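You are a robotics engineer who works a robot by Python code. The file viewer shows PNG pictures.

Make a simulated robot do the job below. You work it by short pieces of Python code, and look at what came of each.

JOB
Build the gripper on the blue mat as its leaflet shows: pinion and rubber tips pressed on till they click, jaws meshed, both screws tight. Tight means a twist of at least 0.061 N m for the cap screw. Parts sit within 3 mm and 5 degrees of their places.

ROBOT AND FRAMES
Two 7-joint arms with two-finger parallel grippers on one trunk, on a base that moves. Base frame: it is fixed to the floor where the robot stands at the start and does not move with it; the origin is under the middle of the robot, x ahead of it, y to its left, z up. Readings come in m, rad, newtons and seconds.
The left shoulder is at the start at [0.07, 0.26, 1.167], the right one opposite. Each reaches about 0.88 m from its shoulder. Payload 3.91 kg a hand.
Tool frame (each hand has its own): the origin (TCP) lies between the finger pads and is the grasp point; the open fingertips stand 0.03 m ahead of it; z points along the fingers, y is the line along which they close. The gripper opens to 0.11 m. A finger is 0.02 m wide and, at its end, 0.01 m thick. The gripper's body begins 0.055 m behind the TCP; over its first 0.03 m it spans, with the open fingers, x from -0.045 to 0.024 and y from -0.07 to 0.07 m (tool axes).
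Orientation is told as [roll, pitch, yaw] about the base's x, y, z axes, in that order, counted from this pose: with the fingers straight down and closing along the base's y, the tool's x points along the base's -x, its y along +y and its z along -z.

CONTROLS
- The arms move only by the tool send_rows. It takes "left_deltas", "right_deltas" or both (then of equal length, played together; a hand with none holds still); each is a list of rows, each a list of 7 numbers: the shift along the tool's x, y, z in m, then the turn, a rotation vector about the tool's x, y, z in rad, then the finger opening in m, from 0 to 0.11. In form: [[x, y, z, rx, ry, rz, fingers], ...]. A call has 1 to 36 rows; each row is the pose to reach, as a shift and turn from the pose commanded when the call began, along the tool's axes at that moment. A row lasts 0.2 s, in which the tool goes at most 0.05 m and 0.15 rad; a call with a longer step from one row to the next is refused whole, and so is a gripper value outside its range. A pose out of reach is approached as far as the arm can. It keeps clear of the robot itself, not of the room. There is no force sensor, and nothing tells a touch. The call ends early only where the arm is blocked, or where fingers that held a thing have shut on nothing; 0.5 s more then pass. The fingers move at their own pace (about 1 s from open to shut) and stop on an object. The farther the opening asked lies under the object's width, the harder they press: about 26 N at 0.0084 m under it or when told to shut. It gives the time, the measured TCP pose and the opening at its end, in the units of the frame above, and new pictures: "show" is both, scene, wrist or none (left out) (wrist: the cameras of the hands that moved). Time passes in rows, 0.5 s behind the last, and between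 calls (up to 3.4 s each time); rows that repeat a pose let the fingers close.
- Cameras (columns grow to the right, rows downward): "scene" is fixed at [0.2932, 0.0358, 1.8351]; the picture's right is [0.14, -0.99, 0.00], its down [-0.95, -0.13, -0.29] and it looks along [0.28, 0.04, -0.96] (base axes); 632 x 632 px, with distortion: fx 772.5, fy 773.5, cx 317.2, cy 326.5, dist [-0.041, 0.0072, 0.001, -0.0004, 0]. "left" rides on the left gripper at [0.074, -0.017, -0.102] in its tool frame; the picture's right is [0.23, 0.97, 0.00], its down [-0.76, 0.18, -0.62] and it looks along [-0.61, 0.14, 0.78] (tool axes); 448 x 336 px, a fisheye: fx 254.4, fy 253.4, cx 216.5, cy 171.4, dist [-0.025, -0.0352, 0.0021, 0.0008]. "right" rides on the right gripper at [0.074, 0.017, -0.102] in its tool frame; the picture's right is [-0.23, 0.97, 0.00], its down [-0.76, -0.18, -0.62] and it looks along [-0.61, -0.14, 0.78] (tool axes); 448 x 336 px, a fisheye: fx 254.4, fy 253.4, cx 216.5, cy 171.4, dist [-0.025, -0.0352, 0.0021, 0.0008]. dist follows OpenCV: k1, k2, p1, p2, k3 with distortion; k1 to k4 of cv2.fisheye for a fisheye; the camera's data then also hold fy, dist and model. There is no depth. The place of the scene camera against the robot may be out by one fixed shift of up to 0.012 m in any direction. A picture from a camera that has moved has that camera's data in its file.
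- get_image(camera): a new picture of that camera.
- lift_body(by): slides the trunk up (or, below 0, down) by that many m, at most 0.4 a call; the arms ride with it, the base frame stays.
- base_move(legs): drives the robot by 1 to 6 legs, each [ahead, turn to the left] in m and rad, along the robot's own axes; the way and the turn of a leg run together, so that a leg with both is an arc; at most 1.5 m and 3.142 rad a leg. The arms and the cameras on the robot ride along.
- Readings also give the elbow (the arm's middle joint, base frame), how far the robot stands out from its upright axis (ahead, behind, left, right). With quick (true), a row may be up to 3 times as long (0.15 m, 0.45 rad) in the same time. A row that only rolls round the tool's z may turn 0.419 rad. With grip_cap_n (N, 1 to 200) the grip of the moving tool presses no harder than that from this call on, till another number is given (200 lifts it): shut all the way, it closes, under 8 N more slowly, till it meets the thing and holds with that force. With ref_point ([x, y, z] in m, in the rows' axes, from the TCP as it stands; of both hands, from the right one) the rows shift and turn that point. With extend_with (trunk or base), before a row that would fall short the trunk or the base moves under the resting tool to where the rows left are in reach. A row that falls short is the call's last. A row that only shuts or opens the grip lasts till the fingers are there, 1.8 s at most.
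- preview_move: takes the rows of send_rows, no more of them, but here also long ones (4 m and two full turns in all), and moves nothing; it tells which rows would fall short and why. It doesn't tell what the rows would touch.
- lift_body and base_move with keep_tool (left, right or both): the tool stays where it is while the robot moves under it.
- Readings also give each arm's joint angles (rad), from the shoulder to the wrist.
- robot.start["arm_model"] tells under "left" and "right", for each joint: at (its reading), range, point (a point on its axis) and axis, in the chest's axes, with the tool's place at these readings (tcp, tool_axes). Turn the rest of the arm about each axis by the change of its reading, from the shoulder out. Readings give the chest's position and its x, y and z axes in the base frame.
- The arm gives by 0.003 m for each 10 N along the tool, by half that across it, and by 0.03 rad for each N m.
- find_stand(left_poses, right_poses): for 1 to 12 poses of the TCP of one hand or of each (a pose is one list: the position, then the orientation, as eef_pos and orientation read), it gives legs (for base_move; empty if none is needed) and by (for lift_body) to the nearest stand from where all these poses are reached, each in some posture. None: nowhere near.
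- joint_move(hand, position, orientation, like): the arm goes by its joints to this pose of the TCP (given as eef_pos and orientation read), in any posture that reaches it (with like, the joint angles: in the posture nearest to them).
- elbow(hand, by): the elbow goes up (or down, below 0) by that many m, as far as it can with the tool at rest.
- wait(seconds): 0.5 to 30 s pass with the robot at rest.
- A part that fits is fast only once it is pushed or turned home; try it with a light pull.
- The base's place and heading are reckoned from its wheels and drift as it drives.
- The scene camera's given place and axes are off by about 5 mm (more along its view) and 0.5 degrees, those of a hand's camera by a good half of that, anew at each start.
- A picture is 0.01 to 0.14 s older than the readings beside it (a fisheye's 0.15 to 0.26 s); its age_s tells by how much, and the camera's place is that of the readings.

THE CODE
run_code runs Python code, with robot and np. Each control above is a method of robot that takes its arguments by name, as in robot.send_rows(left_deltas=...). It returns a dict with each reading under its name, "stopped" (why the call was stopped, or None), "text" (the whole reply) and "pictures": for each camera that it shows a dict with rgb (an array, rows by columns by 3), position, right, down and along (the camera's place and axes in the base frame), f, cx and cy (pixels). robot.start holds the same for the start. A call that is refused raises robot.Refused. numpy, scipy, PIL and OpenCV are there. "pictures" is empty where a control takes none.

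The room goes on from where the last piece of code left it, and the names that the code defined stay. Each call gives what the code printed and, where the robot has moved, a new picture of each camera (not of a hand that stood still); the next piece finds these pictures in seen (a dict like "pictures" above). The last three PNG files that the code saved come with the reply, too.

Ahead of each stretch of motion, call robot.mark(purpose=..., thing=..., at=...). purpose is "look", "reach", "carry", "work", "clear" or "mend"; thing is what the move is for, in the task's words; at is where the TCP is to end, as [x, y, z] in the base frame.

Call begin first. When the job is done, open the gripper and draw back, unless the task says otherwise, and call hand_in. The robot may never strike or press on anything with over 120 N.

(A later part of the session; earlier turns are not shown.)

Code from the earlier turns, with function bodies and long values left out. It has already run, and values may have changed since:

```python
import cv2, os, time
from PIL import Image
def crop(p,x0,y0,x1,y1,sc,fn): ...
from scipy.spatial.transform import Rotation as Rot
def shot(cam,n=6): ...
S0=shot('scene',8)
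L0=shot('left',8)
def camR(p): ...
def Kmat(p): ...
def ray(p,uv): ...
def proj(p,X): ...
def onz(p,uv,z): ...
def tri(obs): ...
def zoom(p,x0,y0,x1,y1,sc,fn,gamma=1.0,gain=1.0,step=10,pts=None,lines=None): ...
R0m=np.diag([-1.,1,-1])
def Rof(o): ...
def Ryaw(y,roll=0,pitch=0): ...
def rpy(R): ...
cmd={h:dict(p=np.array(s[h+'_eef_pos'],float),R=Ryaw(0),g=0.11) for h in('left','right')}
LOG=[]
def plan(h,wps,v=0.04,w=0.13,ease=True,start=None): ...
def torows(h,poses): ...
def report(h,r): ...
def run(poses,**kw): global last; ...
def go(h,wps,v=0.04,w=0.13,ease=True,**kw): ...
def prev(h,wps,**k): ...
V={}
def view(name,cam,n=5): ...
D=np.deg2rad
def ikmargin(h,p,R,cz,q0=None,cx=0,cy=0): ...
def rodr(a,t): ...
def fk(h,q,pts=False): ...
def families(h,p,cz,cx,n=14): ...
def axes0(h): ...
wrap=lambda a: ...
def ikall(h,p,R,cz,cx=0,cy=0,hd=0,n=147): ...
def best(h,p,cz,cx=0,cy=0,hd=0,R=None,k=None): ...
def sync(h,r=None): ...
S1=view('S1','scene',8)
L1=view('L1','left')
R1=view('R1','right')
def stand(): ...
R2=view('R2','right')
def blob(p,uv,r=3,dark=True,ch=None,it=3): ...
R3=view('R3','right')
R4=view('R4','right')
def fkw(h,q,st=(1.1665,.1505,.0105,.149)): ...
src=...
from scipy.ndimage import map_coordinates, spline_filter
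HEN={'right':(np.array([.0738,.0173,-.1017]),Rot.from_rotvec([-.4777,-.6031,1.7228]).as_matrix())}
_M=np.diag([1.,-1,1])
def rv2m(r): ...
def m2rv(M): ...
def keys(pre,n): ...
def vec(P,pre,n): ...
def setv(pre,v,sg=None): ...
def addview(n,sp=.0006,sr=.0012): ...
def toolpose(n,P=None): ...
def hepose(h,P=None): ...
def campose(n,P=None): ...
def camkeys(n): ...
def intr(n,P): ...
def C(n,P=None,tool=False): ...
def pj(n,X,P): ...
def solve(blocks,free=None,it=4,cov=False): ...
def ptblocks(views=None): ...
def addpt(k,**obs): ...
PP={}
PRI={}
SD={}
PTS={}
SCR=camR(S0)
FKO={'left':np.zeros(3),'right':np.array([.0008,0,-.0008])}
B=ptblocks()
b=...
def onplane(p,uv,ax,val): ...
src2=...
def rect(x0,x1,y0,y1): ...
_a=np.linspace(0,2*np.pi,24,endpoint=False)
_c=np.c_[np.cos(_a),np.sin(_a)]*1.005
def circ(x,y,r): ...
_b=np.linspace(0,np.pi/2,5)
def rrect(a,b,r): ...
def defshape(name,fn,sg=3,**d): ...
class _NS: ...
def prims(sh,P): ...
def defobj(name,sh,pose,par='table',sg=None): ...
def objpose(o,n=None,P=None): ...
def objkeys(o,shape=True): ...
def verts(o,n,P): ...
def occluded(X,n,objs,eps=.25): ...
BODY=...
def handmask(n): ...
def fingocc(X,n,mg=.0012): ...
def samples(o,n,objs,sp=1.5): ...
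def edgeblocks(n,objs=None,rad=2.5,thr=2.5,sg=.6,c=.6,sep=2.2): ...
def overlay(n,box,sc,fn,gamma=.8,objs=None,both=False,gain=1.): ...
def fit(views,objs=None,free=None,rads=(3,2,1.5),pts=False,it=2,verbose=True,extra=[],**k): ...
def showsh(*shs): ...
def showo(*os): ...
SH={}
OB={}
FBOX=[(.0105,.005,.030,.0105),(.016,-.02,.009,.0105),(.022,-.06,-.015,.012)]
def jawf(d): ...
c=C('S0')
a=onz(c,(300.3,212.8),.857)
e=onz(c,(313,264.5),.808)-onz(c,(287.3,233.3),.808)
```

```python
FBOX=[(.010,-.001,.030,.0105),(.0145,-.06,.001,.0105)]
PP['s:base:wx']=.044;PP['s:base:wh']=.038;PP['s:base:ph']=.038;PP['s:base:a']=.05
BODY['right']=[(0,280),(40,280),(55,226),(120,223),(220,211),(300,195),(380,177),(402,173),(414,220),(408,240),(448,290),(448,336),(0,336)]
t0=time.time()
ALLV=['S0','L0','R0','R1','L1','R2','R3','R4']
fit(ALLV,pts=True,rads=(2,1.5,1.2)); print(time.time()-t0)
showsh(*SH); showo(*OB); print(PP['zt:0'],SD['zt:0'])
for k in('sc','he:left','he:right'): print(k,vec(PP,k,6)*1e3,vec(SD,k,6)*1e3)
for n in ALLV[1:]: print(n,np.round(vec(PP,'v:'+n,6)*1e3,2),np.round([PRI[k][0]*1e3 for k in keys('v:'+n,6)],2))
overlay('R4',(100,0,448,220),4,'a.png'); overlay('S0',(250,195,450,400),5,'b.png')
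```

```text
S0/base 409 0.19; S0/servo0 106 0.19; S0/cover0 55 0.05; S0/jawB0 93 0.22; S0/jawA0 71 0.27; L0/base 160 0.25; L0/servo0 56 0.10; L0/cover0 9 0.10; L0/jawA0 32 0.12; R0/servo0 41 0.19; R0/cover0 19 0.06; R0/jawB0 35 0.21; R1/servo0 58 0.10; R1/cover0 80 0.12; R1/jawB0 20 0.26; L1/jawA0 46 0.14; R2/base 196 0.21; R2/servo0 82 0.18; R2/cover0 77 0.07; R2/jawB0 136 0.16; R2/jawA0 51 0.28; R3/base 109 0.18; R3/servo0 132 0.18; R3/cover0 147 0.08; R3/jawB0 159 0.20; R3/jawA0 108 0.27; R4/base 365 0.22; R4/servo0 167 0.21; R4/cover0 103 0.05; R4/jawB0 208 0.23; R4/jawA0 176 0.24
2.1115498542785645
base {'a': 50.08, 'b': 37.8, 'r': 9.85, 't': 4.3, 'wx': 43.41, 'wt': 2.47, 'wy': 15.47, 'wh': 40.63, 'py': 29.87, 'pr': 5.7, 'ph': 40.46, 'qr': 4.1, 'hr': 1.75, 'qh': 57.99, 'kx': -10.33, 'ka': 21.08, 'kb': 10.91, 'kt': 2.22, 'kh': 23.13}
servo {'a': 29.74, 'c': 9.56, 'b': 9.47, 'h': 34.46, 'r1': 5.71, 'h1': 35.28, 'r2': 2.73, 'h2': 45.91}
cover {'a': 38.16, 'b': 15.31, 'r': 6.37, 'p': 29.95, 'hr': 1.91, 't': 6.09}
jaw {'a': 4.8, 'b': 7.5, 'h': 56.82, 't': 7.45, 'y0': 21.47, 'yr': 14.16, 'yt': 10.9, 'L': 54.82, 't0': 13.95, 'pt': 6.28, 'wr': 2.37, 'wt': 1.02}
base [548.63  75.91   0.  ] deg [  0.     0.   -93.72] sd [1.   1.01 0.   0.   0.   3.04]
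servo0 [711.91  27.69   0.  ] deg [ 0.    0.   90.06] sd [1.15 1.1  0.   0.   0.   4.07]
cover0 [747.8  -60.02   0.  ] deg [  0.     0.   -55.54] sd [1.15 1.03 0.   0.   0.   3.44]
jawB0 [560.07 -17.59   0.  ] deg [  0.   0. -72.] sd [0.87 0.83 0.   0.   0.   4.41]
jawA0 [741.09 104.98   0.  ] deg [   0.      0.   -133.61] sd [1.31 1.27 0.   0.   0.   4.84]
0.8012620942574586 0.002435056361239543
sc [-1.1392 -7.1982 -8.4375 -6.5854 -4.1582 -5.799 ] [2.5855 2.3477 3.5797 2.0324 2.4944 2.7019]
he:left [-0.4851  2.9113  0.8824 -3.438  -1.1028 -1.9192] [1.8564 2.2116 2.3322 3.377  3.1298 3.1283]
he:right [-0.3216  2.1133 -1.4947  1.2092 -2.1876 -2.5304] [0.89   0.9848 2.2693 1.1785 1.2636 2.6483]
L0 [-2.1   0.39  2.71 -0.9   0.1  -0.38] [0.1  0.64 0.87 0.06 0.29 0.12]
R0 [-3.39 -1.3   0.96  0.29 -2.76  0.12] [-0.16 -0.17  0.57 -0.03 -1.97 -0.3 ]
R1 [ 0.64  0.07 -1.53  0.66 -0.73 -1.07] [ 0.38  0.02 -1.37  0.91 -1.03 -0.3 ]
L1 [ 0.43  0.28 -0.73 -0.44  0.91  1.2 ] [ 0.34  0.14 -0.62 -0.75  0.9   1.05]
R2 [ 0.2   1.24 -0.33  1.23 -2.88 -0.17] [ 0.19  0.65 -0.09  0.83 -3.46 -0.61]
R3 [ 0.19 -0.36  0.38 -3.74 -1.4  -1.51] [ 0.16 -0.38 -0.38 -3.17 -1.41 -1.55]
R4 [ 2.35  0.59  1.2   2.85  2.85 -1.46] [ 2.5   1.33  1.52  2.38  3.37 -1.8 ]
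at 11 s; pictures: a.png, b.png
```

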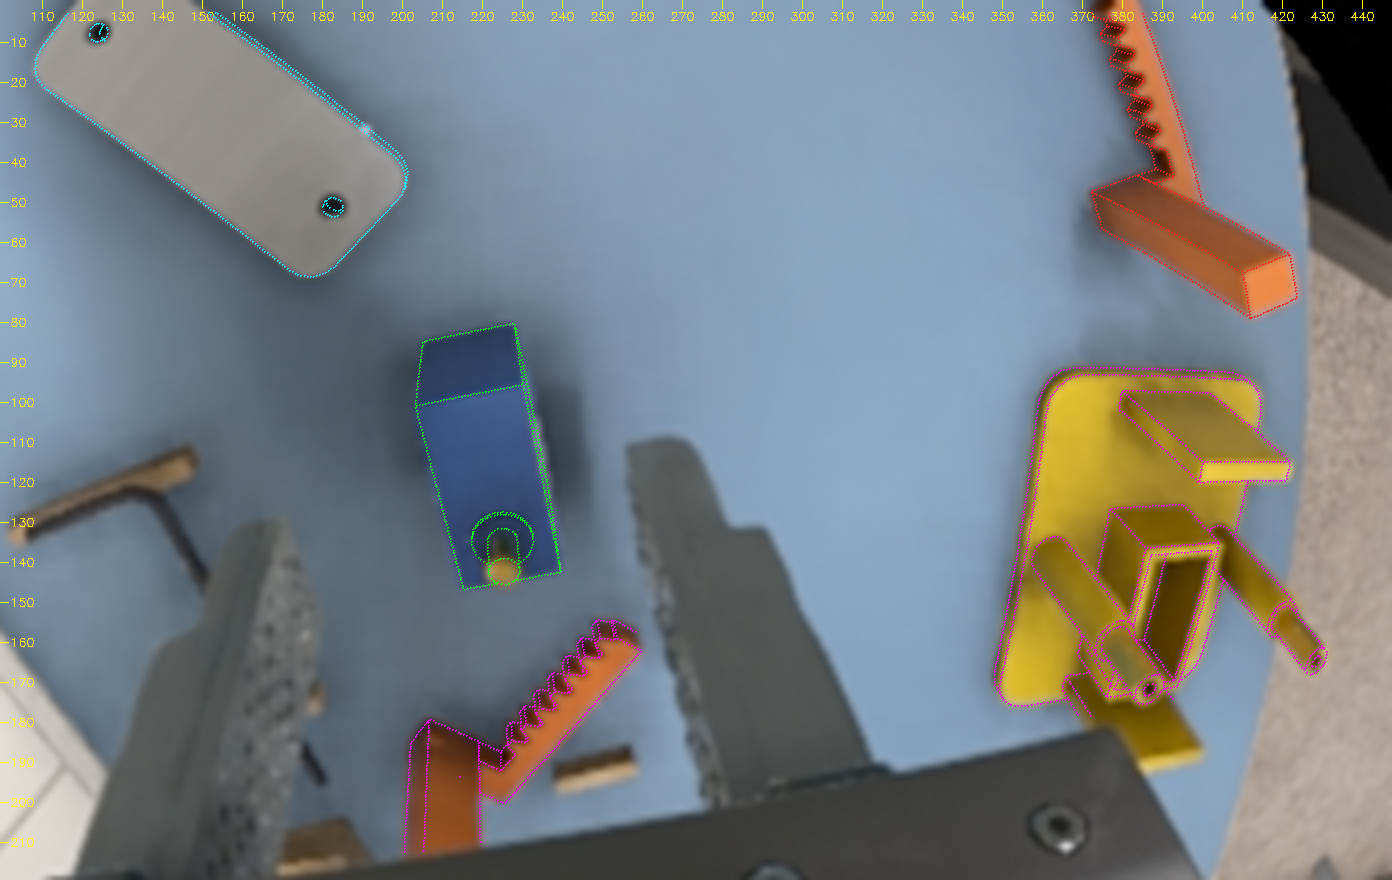

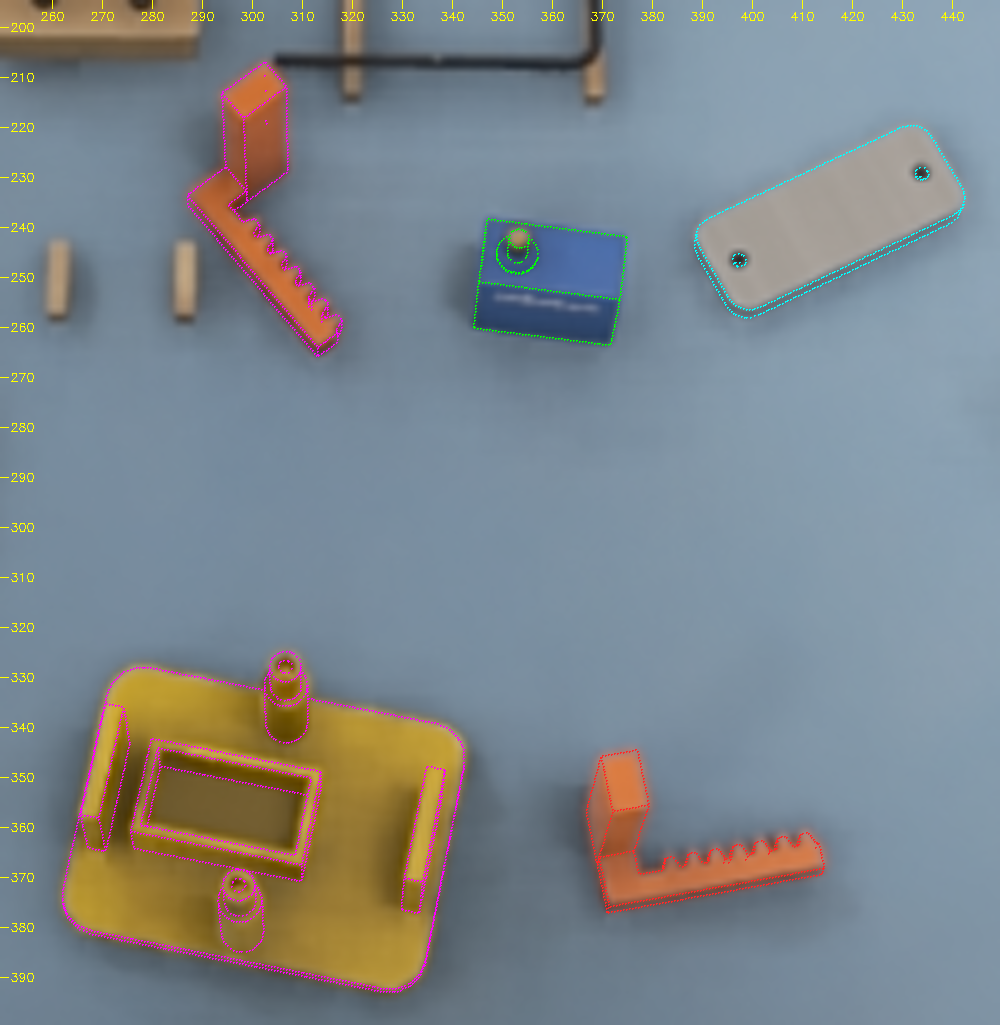

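```python
FOBS=[('R2',1,1,(305.3,103)),('R2',-1,1,(306.5,131)),('R2',1,-1,(127.8,139.2)),('R2',-1,-1,(139.2,162)),('R3',1,1,(280.7,106.5)),('R3',-1,1,(283.3,135)),('R3',1,-1,(149,134)),('R3',-1,-1,(158,157.5)),('R4',1,1,(256.2,110.7)),('R4',1,-1,(171.3,129)),('R4',-1,-1,(180.5,152)),
      ('L0',1,-1,(124,102)),('L0',-1,-1,(123,130)),('L0',1,1,(302.5,138.7)),('L0',-1,1,(291.5,161.5))]
setv('fg',[.01,.03,0],[.001,.003,.001])
def fgblocks():
    def f(P): return np.concatenate([proj(C(n,P,tool=True),[sx*P['fg:0'],sy*(V[n]['gap']/2+P['fg:2']),P['fg:1']])[0]-uv for n,sx,sy,uv in FOBS])
    return [(f,keys('fg',3)+keys('he:left',6)+keys('he:right',6),.5,1.)]
def calrep():
    print('zt',PP['zt:0'],SD['zt:0'],'fg',vec(PP,'fg',3)*1e3)
    for k in('sc','he:left','he:right'): print(k,np.round(vec(PP,k,6)*1e3,2),np.round(vec(SD,k,6)*1e3,2))
fit(ALLV,pts=True,rads=(1.5,1.2),extra=fgblocks(),verbose=False); print(np.round(fgblocks()[0][0](PP),1)); calrep(); showo(*OB)
t,R=objpose('servo0'); G=t+R@[-.0165,0,.0225+PP['fg:1']]; print(G, vec(PP,'v:R4',6))
```

```text
[-0.3  0.  -0.  -0.7  0.  -0.1 -0.3  0.2 -0.   0.3  0.3 -0.9 -0.3 -0.2  1.1  0.4 -0.7  0.4 -0.1 -0.6  0.1  1.5  0.   0.3 -0.4 -0.4  0.2 -0.2  0.   0.2]
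zt 0.8001961246134645 0.0018376472834009346 fg [ 9.4202 29.7306  0.2977]
sc [-0.75 -7.46 -9.33 -6.62 -5.11 -6.83] [2.42 2.21 2.84 1.97 2.42 1.64]
he:left [ 0.22  0.78  0.16 -6.88 -3.99 -3.16] [0.6  0.45 1.73 2.29 2.75 1.87]
he:right [ 0.43  0.18 -0.61  0.5  -2.58 -1.59] [0.49 0.27 1.73 1.12 1.21 1.5 ]
base [550.16  75.35   0.  ] deg [  0.     0.   -93.76] sd [0.47 0.66 0.   0.   0.   2.17]
servo0 [713.52  26.94   0.  ] deg [ 0.    0.   90.05] sd [0.44 0.65 0.   0.   0.   3.38]
cover0 [749.35 -60.86   0.  ] deg [  0.     0.   -55.59] sd [0.48 0.57 0.   0.   0.   2.6 ]
jawB0 [561.5  -18.22   0.  ] deg [  0.     0.   -72.02] sd [0.41 0.55 0.   0.   0.   3.8 ]
jawA0 [742.81 104.23   0.  ] deg [   0.      0.   -133.62] sd [0.51 0.76 0.   0.   0.   4.29]
[0.7135 0.0104 0.8524] [ 0.0021  0.0005  0.0011  0.0025  0.0029 -0.0013]
at 11 s; pictures: none, as the robot has not moved
```

```python
CUR=['base','servo0','cover0','jawB0','jawA0']
def look(n,h,objs=None,free=None,rads=(4,2.5,1.5,1.2),fitobjs=None):
    p=view(n,h); addview(n); p['objs']=list(objs or CUR)
    fit([n],objs=fitobjs,free=lambda k:k.startswith('v:'+n+':') or (free is not None and any(k.startswith('o:'+o+':') for o in free)),rads=rads)
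    if h!='scene':
        t,R=toolpose(n); print(n,'tool',np.round(t*1e3,2),np.round(np.rad2deg(rpy(R)),2),'off',np.round(vec(PP,'v:'+n,6)*1e3,2),'prior',np.round([PRI[k][0]*1e3 for k in keys('v:'+n,6)],2))
    if free: showo(*free)
    return p
robot.mark(purpose='reach',thing='servo',at=[0.7125,0.010,0.852])
go('right',[([0.7125,0.010,0.852],Ryaw(D(90.1)),.034)],v=.025)
look('R5','right'); overlay('R5',(100,0,448,220),4,'a.png')
```

```text
right t 11.8 pos [0.7128, 0.0106, 0.8532] ori [0.005, 0.0, 1.573] gap 0.034 | err mm [0.3 0.6 1.2] mrad [-0.   5.   0.5] | stopped: None
   q [1.782, 0.077, -2.171, 1.473, -1.007, 0.269, 1.555] chest z 1.1668
R5/base 407 0.27; R5/servo0 224 0.30; R5/cover0 132 0.07; R5/jawB0 217 0.38; R5/jawA0 42 0.22
R5 tool [715.25   9.39 853.6 ] [ 0.37  0.09 90.08] off [ 2.75 -0.61  1.6  -1.51  6.38 -0.35] prior [ 0.99  0.43  0.65  0.21  4.96 -0.43]
at 12 s; pictures: scene, right, a.png
```

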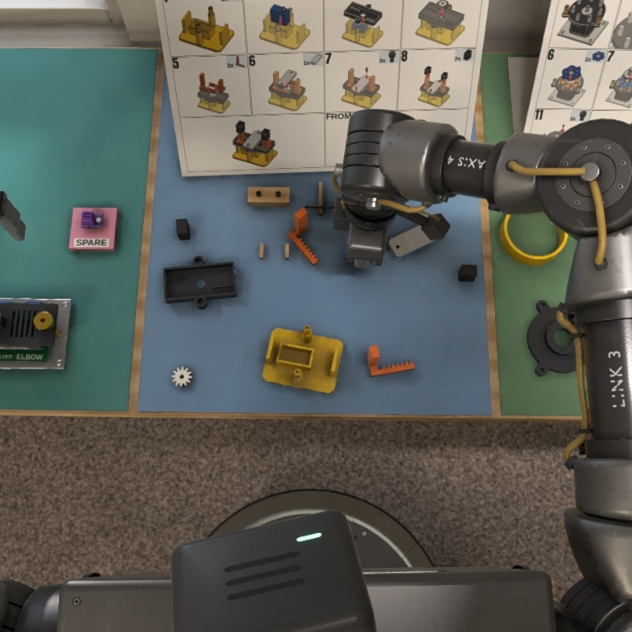

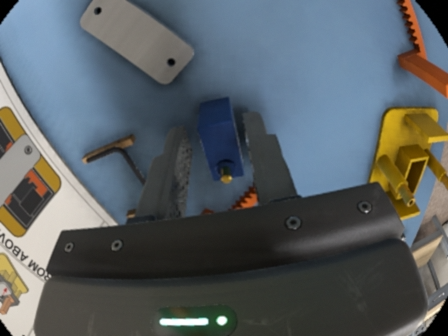

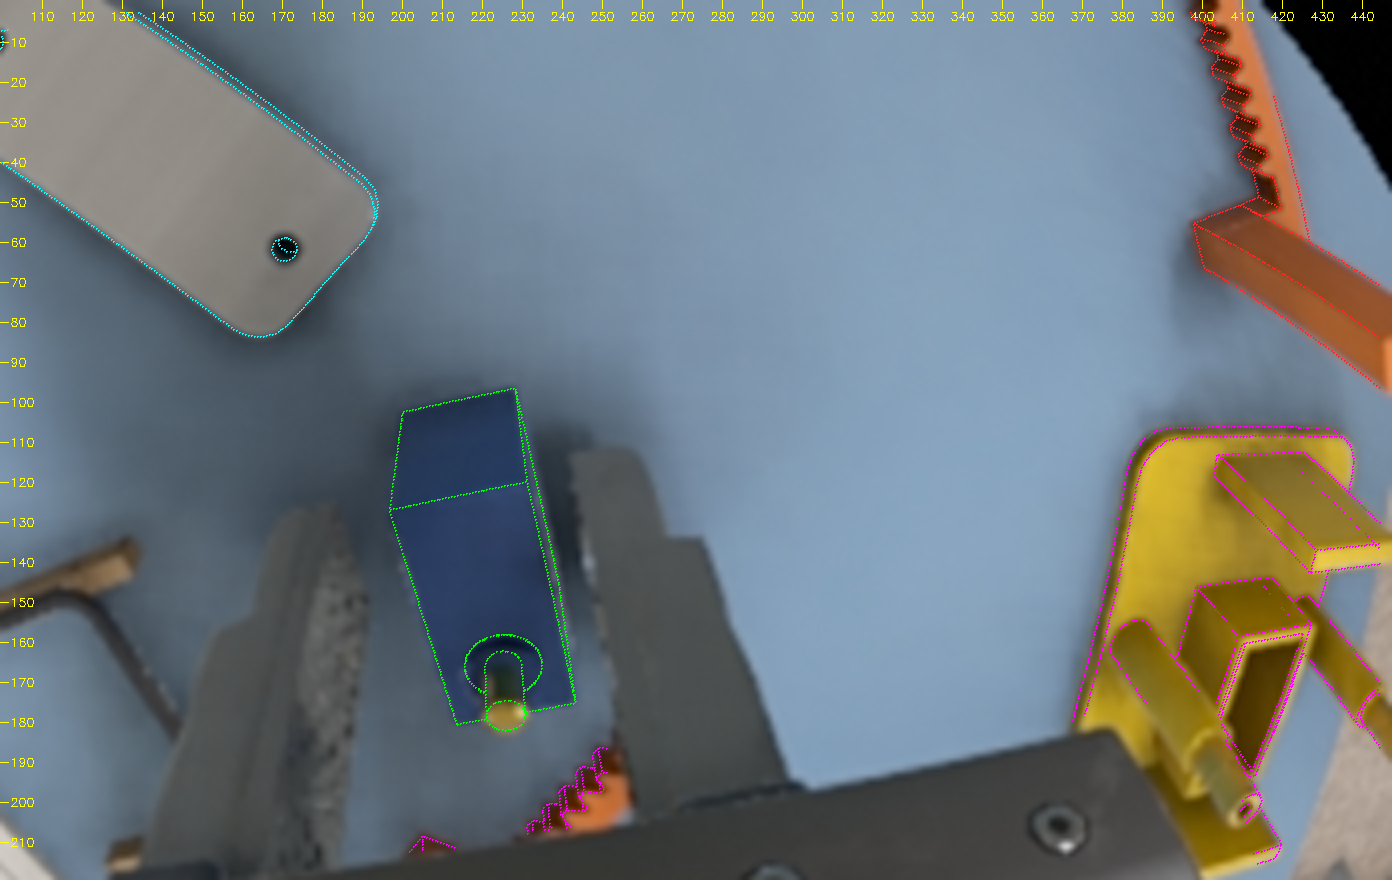

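```python
def grip(h,g,dp=(0,0,0),**kw):
    c=cmd[h]; ps=[]
    if np.any(dp): ps.append((c['p']+np.array(dp),c['R'],c['g']))
    ps.append((c['p']+np.array(dp),c['R'],g))
    return run({h:ps},**kw)
grip('right',.010,(-.001,0,-.001))
robot.mark(purpose='carry',thing='servo',at=[0.5512,0.0918,0.857])
go('right',[([0.7115,0.010,0.895],None,None),([0.69,0.02,0.925],Ryaw(D(110)),None),([0.62,0.055,0.93],Ryaw(D(180)),None)],w=.145)
defobj('servoH','servo',[.0172,0,-.0526,0,0,0],'right',[.003,.001,.001,.01,.02,.01])
CUR=['base','servoH','cover0','jawB0','jawA0']
look('R6','right',free=['servoH']); overlay('R6',(0,0,448,230),3,'a.png')
```

```text
right t 12.5 pos [0.7133, 0.0093, 0.8508] ori [0.0, 0.001, 1.573] gap 0.0193 | err mm [ 1.8 -0.7 -0.2] mrad [-1.  -0.   0.5] | stopped: None
   q [1.778, 0.08, -2.169, 1.48, -1.005, 0.257, 1.559] chest z 1.1668
right t 15.1 pos [0.6347, 0.047, 0.9289] ori [0.002, 0.005, 2.858] gap 0.0093 | err mm [14.7 -8.  -1.1] mrad [  -2.7   -4.7 -283.6] | stopped: stopped in row 12 (right hand): the held thing left the tool; the commanded pose is now the measured one
   q [2.03, -0.009, -2.173, 1.778, -0.899, 0.332, 0.62] chest z 1.1666
t: 15.1
left_eef_pos: [0.5922, 0.4643, 1.0476]
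left_orientation: [0.0, -0.002, 0.149]
left_finger_gap: 0.1101
left_joint angles: [-0.684, 2.492, 0.55, 1.838, -1.023, 0.545, 2.557]
left_elbow: [0.3632, 0.5222, 1.3924]
right_eef_pos: [0.6347, 0.047, 0.9289]
right_orientation: [0.002, 0.005, 2.858]
right_finger_gap: 0.0093
right_joint angles: [2.03, -0.009, -2.173, 1.778, -0.899, 0.332, 0.62]
right_elbow: [0.5959, -0.1587, 1.3209]
right joints allow a turn about the tool's z of: [2.443, -3.665]
trunk travel left (down, up): [-0.677, 0.263]
robot x, y, heading: [0.1501, 0.0118, 0.148]
stands out: [0.569, 0.284, 0.559, 0.328]
chest position: [0.1506, 0.0112, 1.1666]
chest axes: [[0.9888, 0.1492, 0.0], [-0.1492, 0.9888, -0.0004], [0.0, 0.0004, 1.0]]
stopped in row 12 (right hand): the held thing left the tool; the commanded pose is now the measured one
R6/base 132 0.36; R6/servoH 43 0.46; R6/jawB0 143 0.21; R6/jawA0 88 0.29
R6 tool [636.68  48.13 928.8 ] [  0.13   0.33 163.66] off [  16.68   -6.87   -1.2    -3.1    -5.34 -285.12] prior [  14.82   -7.47   -1.51   -2.73   -4.84 -282.55]
servoH [ 16.55   0.23 -52.07] deg [-0.19  0.97  0.15] sd [0.48 0.35 0.73 8.7  9.43 7.99]
at 15 s; pictures: scene, right, a.png
```

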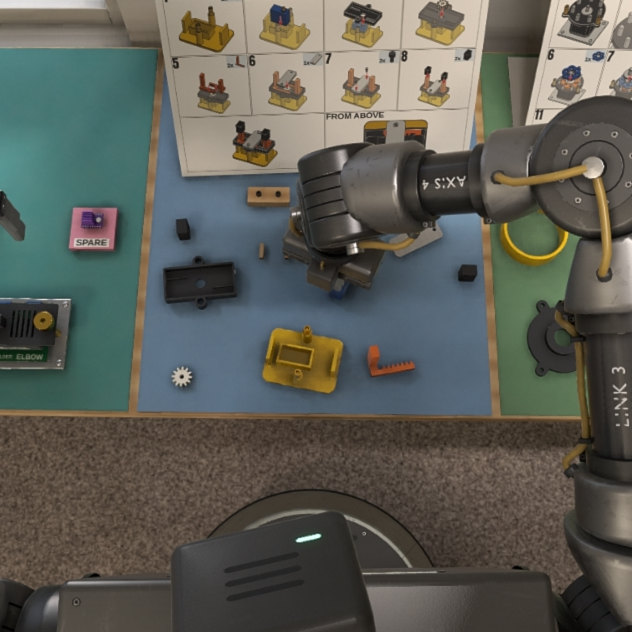

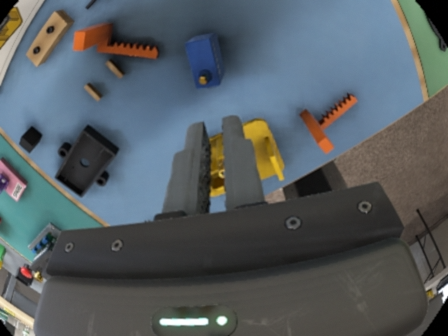

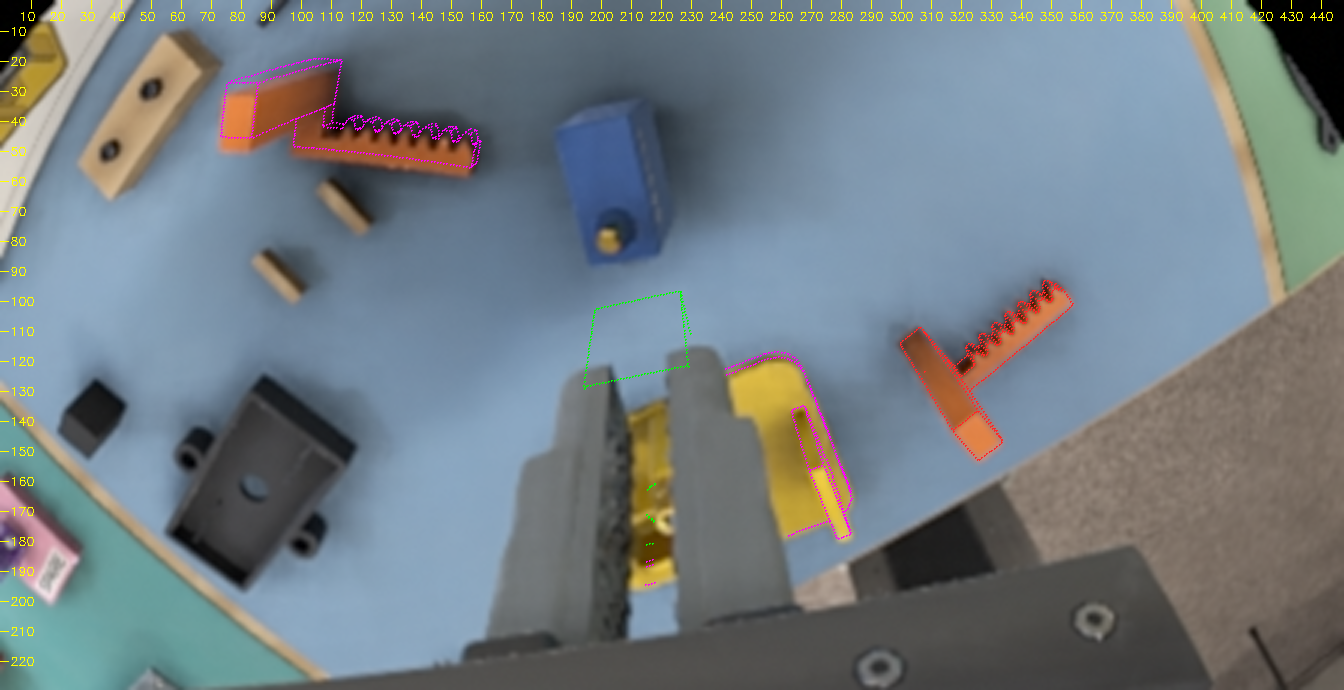

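```python
sync('right'); V['R6']['cmd']=dict(cmd['right']); addview('R6')
S2=view('S2','scene')
d=np.abs(S2['f32']/S2['f32'][380:400,200:250].mean()-S1['f32']/S1['f32'][380:400,200:250].mean()).mean(2)*400
zoom(dict(f32=np.dstack([d]*3)),150,170,500,410,3,'b.png')
c=C('R6'); a=onz(c,(202.5,80),.846); e=onz(c,(196,87.5),.834)-onz(c,(184.3,43),.834); print(a,np.rad2deg(np.arctan2(e[1],e[0])))
defobj('servo1','servo',[a[0],a[1],0,0,0,np.arctan2(e[1],e[0])])
R6=V['R6']; CUR=['base','servo1','cover0','jawB0','jawA0']; R6['objs']=list(CUR)
addpt('scr1',R6=blob(R6,(36.3,50),5)); addpt('scr2',R6=blob(R6,(50,29.5),5)); addpt('trayhole',R6=(84,161.5))
solve(ptblocks(['R6']),free=lambda k:k.startswith('v:R6')); print(ptblocks(['R6'])[0][0](PP))
overlay('R6',(0,0,448,230),3,'a.png')
```

```text
[0.6546 0.0482 0.846 ] 162.50696735255158
[-0.4787 -0.4857 -0.2382 -0.586  -0.5747 -0.1574]
at 15 s; pictures: b.png, a.png
```

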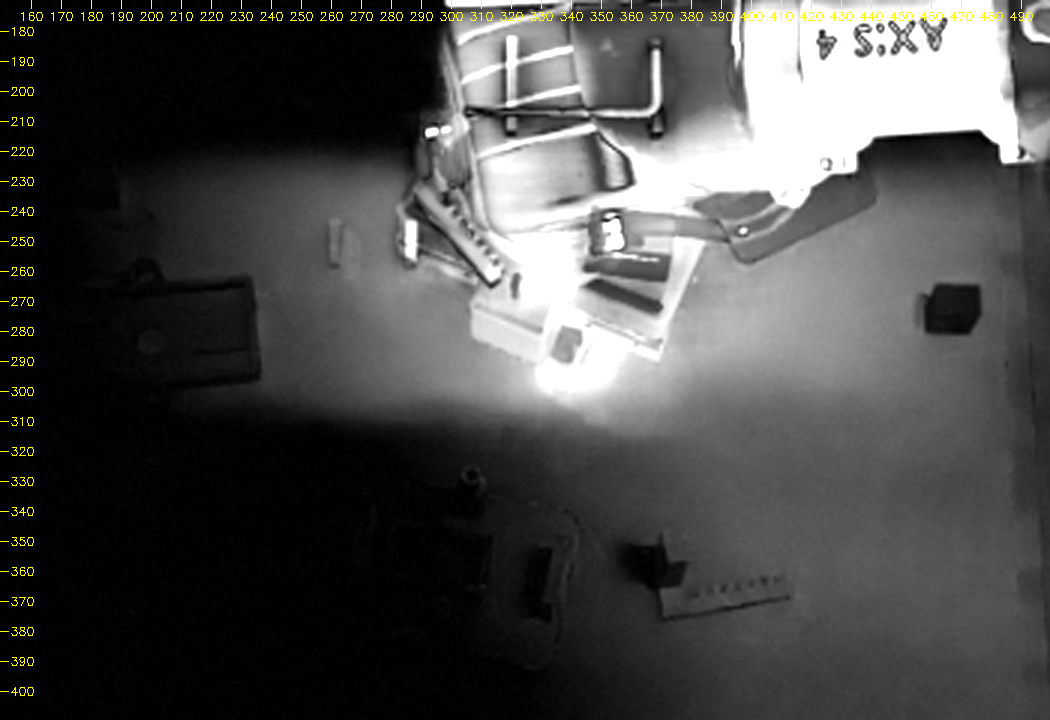

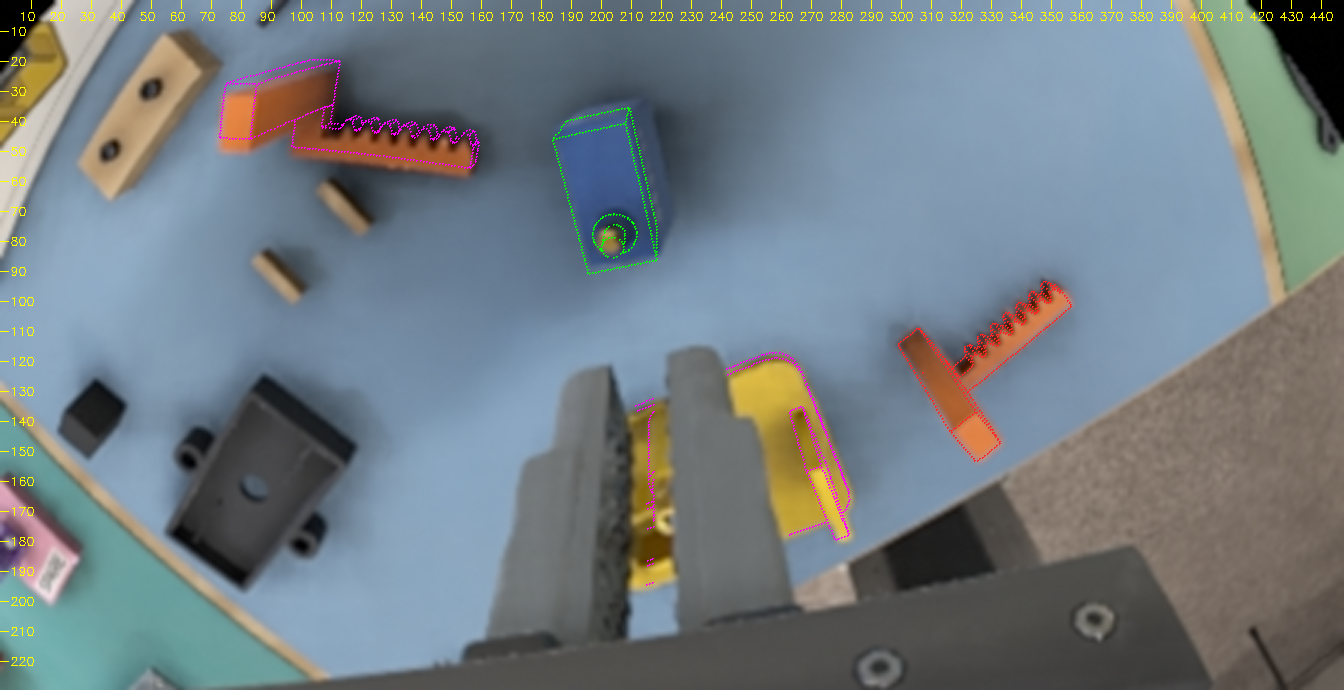

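```python
R7=view('R7','right'); addview('R7'); R7['objs']=list(CUR)
for i in range(6): PP[f'v:R7:{i}']=PP[f'v:R6:{i}']
print(R7['position'],R6['position'],R7['age_s'])
overlay('R7',(0,0,448,230),3,'a.png'); zoom(R7,60,0,260,110,7,'b.png',gamma=.8)
```

```text
[0.7004 0.0113 1.0312] [0.7004 0.0113 1.0312] 0.158
at 15 s; pictures: a.png, b.png
```

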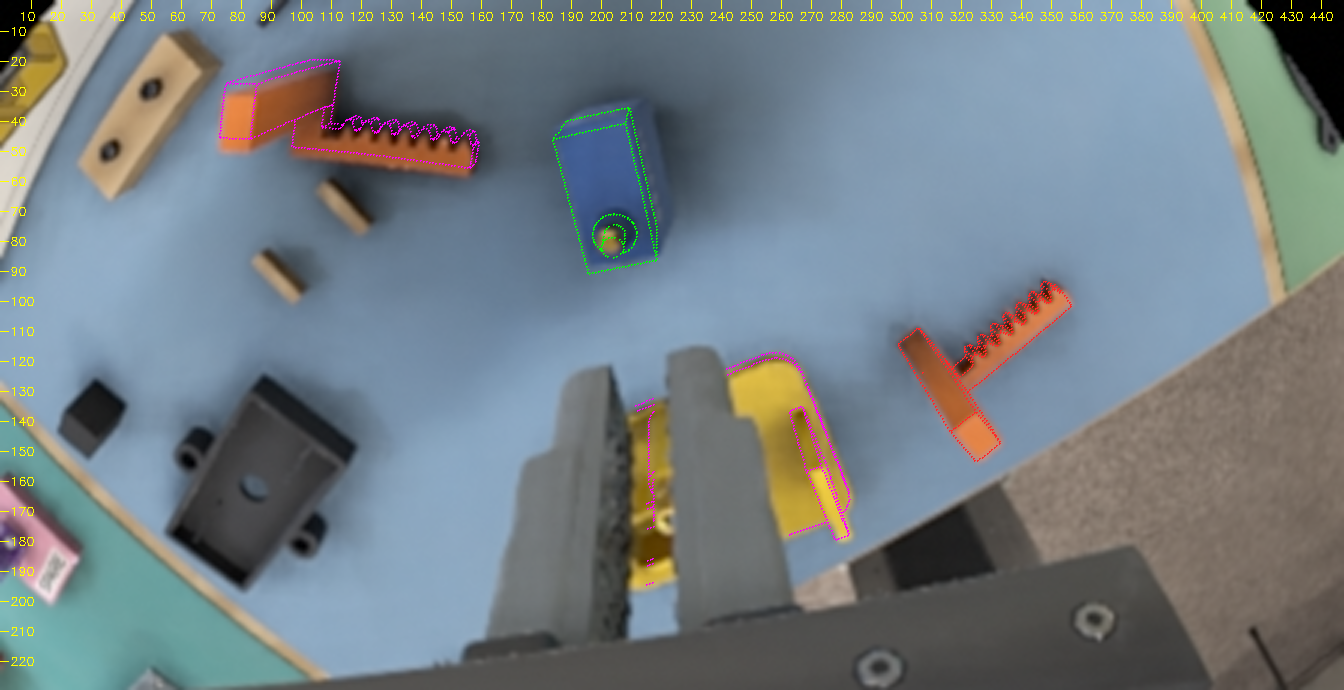

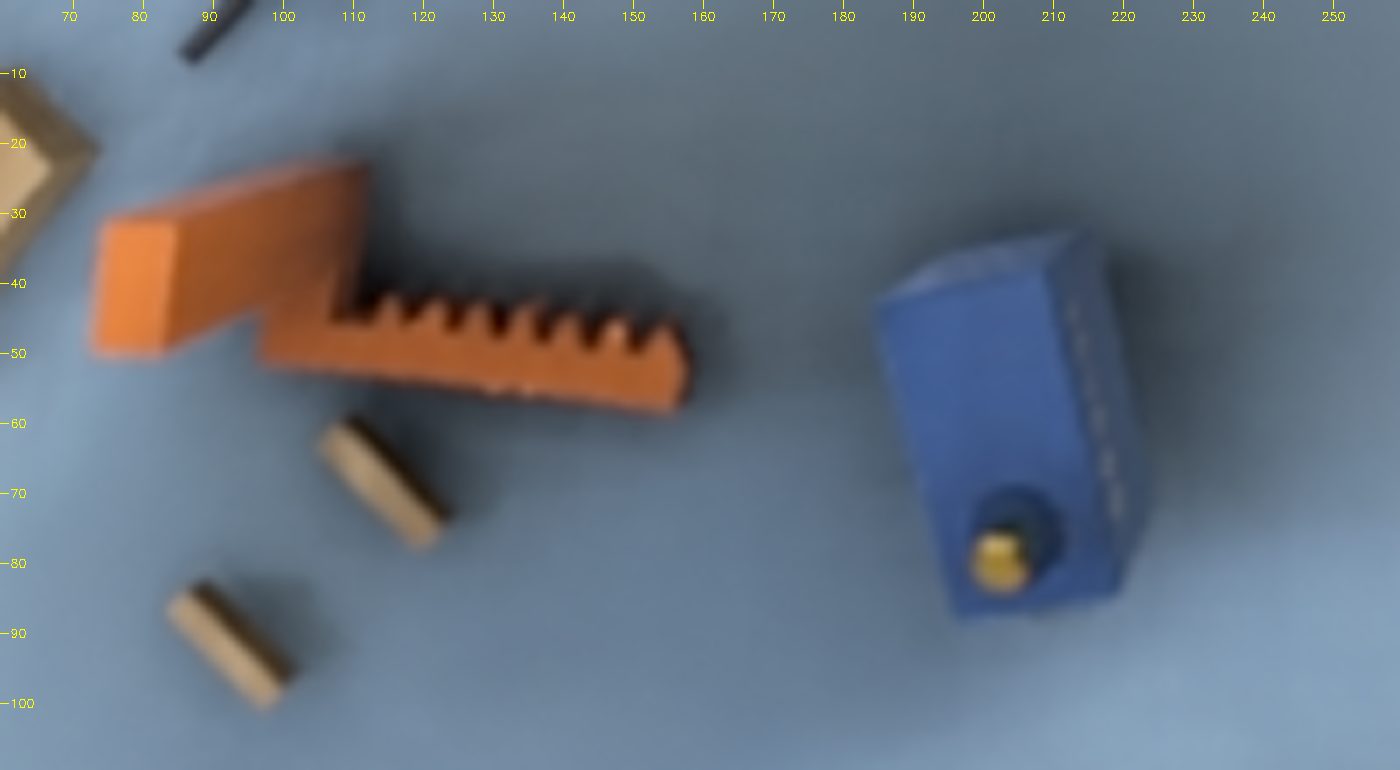

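```python
robot.mark(purpose='mend',thing='servo',at=[float(x) for x in cmd['right']['p']])
last=robot.wait(seconds=1.0); report('right',last)
R7=view('R7','right'); addview('R7'); R7['objs']=list(CUR)
for k in('scr1','scr2','trayhole'): PTS[k].pop('R6'); addpt(k)
overlay('R7',(0,0,448,230),3,'a.png'); zoom(R7,60,0,260,110,7,'b.png',gamma=.8)
```

```text
right t 16.1 pos [0.6348, 0.0472, 0.9288] ori [0.002, 0.005, 2.86] gap 0.0093 | err mm [ 0.1  0.2 -0.1] mrad [0. 0. 2.] | stopped: None
   q [2.03, -0.009, -2.173, 1.777, -0.899, 0.333, 0.62] chest z 1.1666
at 16 s; pictures: scene, a.png, b.png
```

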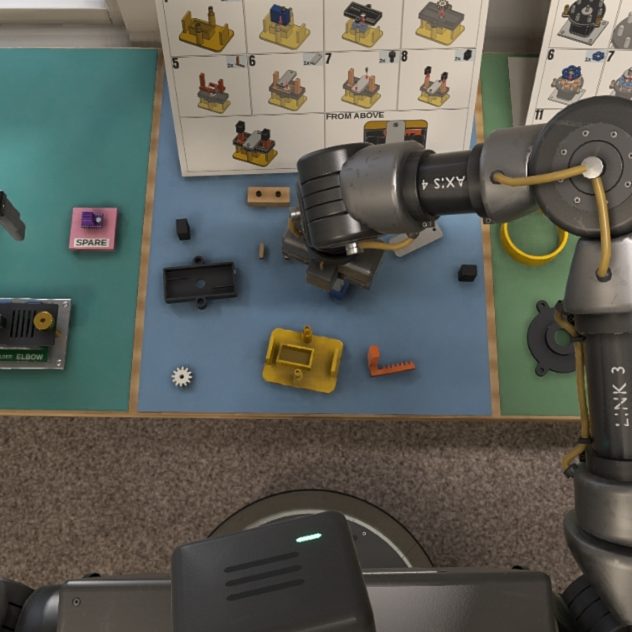

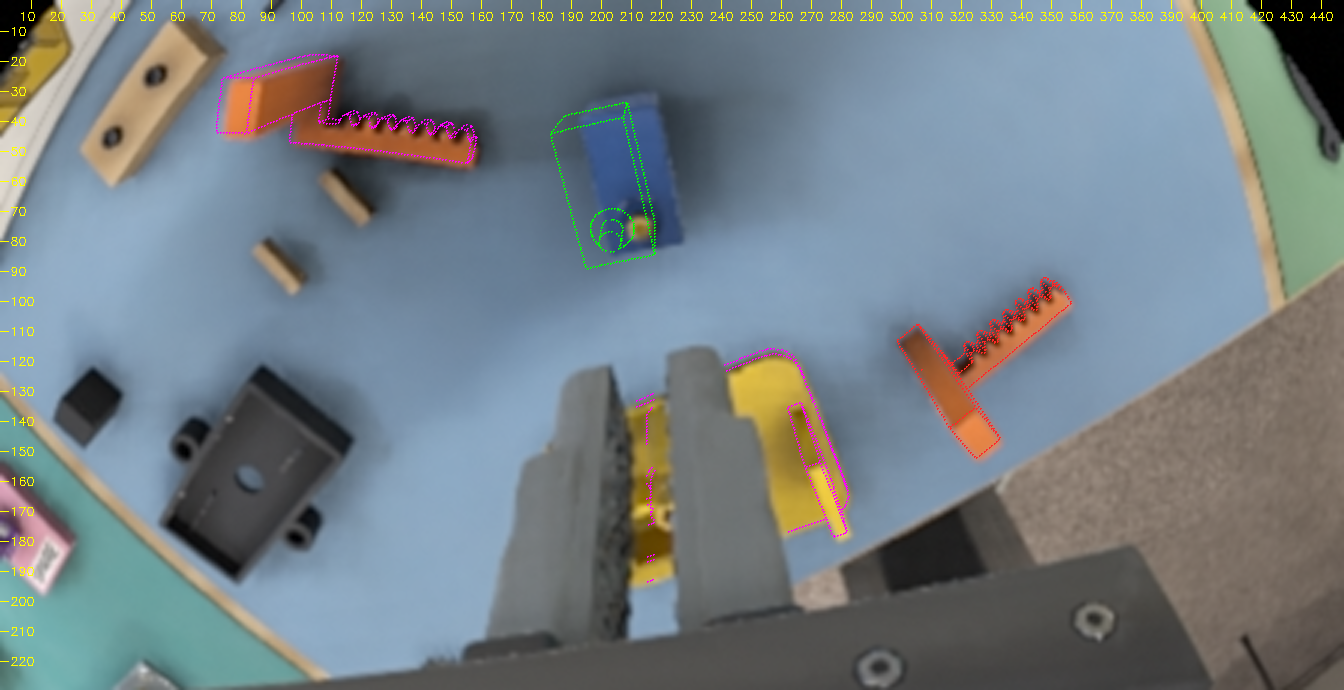

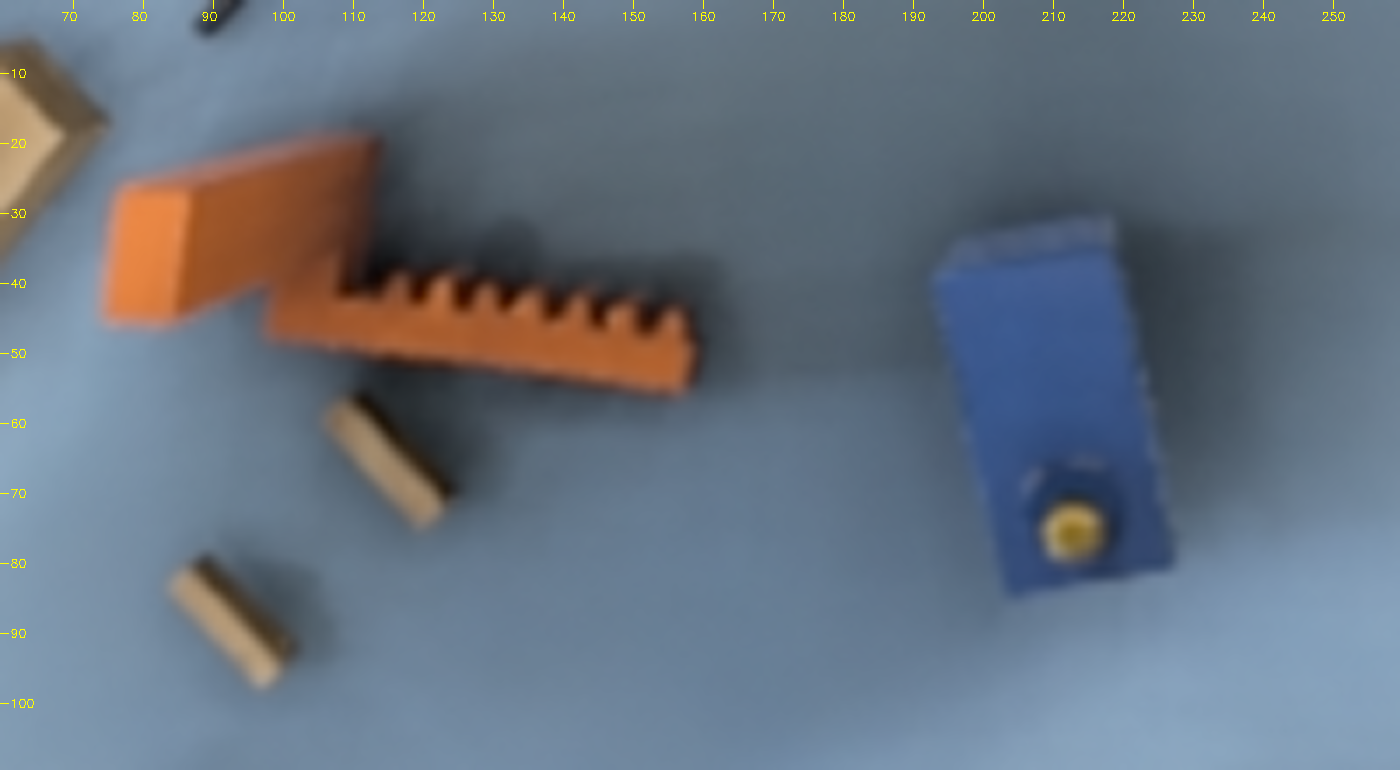

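```python
c=C('R7'); a=onz(c,(212.8,75.5),.846); e=onz(c,(203.3,85),.834)-onz(c,(192.7,38.3),.834)
defobj('servo1','servo',[a[0],a[1],0,0,0,np.arctan2(e[1],e[0])])
for n in('R3','R4','R5'):
    for i in range(6): k=f'v:{n}:{i}'; PRI[k]=(PRI[k][0],.0015 if i<3 else .003)
addpt('scr1',R7=blob(R7,(37,45.3),5)); addpt('scr2',R7=blob(R7,(51.5,25),5)); addpt('trayhole',R7=(82.3,158.6))
fit(['R7'],free=lambda k:k.startswith('v:R7') or k.startswith('o:servo1'),rads=(4,3,2))
ALLV+=['R5','R7']
fit(ALLV,pts=True,rads=(2,1.5,1.2),extra=fgblocks()); calrep(); showo(*OB); showsh(*SH)
def vrep(vs):
    for n in vs:
        if V[n]['cam']!='scene': print(n,np.round(vec(PP,'v:'+n,6)*1e3,2),np.round([PRI[k][0]*1e3 for k in keys('v:'+n,6)],2))
vrep(ALLV)
overlay('R7',(0,0,448,230),3,'a.png'); zoom(R7,150,100,290,225,8,'b.png',gamma=.8)
```

```text
R7/base 161 0.24; R7/servo1 216 0.48; R7/jawB0 143 0.20; R7/jawA0 187 0.35
S0/base 403 0.19; S0/servo0 97 0.17; S0/cover0 56 0.06; S0/jawB0 93 0.31; S0/jawA0 75 0.28; L0/base 190 0.27; L0/servo0 56 0.12; L0/cover0 10 0.15; L0/jawA0 40 0.13; R0/servo0 37 0.20; R0/cover0 27 0.07; R0/jawB0 36 0.23; R1/servo0 57 0.12; R1/cover0 80 0.12; R1/jawB0 21 0.27; R1/jawA0 4 0.45; L1/jawA0 42 0.12; R2/base 195 0.24; R2/servo0 82 0.20; R2/cover0 98 0.07; R2/jawB0 137 0.15; R2/jawA0 54 0.25; R3/base 101 0.21; R3/servo0 148 0.20; R3/cover0 150 0.10; R3/jawB0 160 0.17; R3/jawA0 98 0.25; R4/base 342 0.22; R4/servo0 187 0.22; R4/cover0 106 0.05; R4/jawB0 209 0.21; R4/jawA0 176 0.25; R5/base 377 0.23; R5/servo0 224 0.28; R5/cover0 135 0.06; R5/jawB0 215 0.32; R5/jawA0 46 0.19; R7/base 160 0.23; R7/servo1 181 0.29; R7/jawB0 146 0.18; R7/jawA0 168 0.21
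zt 0.8005523629177752 0.001812479851519898 fg [ 9.4631 30.2054  0.4808]
sc [-0.08 -8.33 -9.56 -6.75 -3.54 -6.6 ] [2.44 2.14 2.73 1.96 2.42 1.65]
he:left [ 0.26  1.   -0.07 -5.7  -1.75 -1.61] [0.58 0.45 1.72 2.21 2.72 1.85]
he:right [ 0.62 -0.04 -0.81 -0.91 -1.34 -2.6 ] [0.42 0.26 1.72 1.04 1.15 1.52]
base [548.9   74.41   0.  ] deg [  0.    0.  -93.8] sd [0.46 0.52 0.   0.   0.   2.  ]
servo0 [712.05  26.07   0.  ] deg [ 0.  0. 90.] sd [0.42 0.53 0.   0.   0.   2.72]
cover0 [747.9  -61.55   0.  ] deg [  0.     0.   -55.49] sd [0.45 0.5  0.   0.   0.   2.2 ]
jawB0 [560.59 -19.2    0.  ] deg [  0.     0.   -72.09] sd [0.4  0.44 0.   0.   0.   3.17]
jawA0 [741.22 102.95   0.  ] deg [   0.      0.   -134.02] sd [0.49 0.62 0.   0.   0.   3.39]
servoH [ 16.55   0.23 -52.07] deg [-0.19  0.97  0.15] sd [0.48 0.35 0.73 8.7  9.43 7.99]
servo1 [654.86  39.48   0.  ] deg [  0.    0.  160.7] sd [0.41 0.5  0.   0.   0.   5.57]
base {'a': 50.07, 'b': 37.8, 'r': 9.9, 't': 4.04, 'wx': 43.39, 'wt': 2.41, 'wy': 15.47, 'wh': 40.78, 'py': 29.97, 'pr': 5.64, 'ph': 40.55, 'qr': 4.07, 'hr': 1.65, 'qh': 57.88, 'kx': -10.48, 'ka': 21.55, 'kb': 11.05, 'kt': 1.83, 'kh': 22.85}
servo {'a': 29.74, 'c': 9.57, 'b': 9.51, 'h': 34.6, 'r1': 5.7, 'h1': 34.56, 'r2': 2.95, 'h2': 46.1}
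cover {'a': 38.1, 'b': 15.28, 'r': 6.24, 'p': 29.94, 'hr': 1.92, 't': 6.17}
jaw {'a': 4.67, 'b': 7.56, 'h': 56.89, 't': 7.47, 'y0': 21.61, 'yr': 14.26, 'yt': 10.83, 'L': 54.66, 't0': 13.69, 'pt': 6.28, 'wr': 2.33, 'wt': 1.1}
L0 [-1.02  0.2   1.18 -1.39 -0.13 -0.94] [0.1  0.64 0.87 0.06 0.29 0.12]
R0 [-2.16 -1.43  0.75 -0.27 -3.07  0.08] [-0.16 -0.17  0.57 -0.03 -1.97 -0.3 ]
R1 [ 1.28  0.03 -1.6   0.28 -1.3  -1.74] [ 0.38  0.02 -1.37  0.91 -1.03 -0.3 ]
L1 [ 0.49  0.37 -0.84 -0.16  0.94  1.21] [ 0.34  0.14 -0.62 -0.75  0.9   1.05]
R2 [-0.76  1.   -0.35  1.26 -2.4   0.76] [ 0.19  0.65 -0.09  0.83 -3.46 -0.61]
R3 [-1.39 -0.6   0.32 -4.28 -2.6  -1.59] [ 0.16 -0.38 -0.38 -3.17 -1.41 -1.55]
R4 [ 0.53  0.15  1.1   3.16  0.41 -1.87] [ 2.5   1.33  1.52  2.38  3.37 -1.8 ]
R5 [ 1.36 -0.93  1.58 -1.84  5.36 -0.6 ] [ 0.99  0.43  0.65  0.21  4.96 -0.43]
R7 [ 0.78  0.66  0.05 -0.8  -0.04  1.44] [ 0.24  0.71 -0.47 -0.08  0.08  1.52]
at 16 s; pictures: a.png, b.png
```

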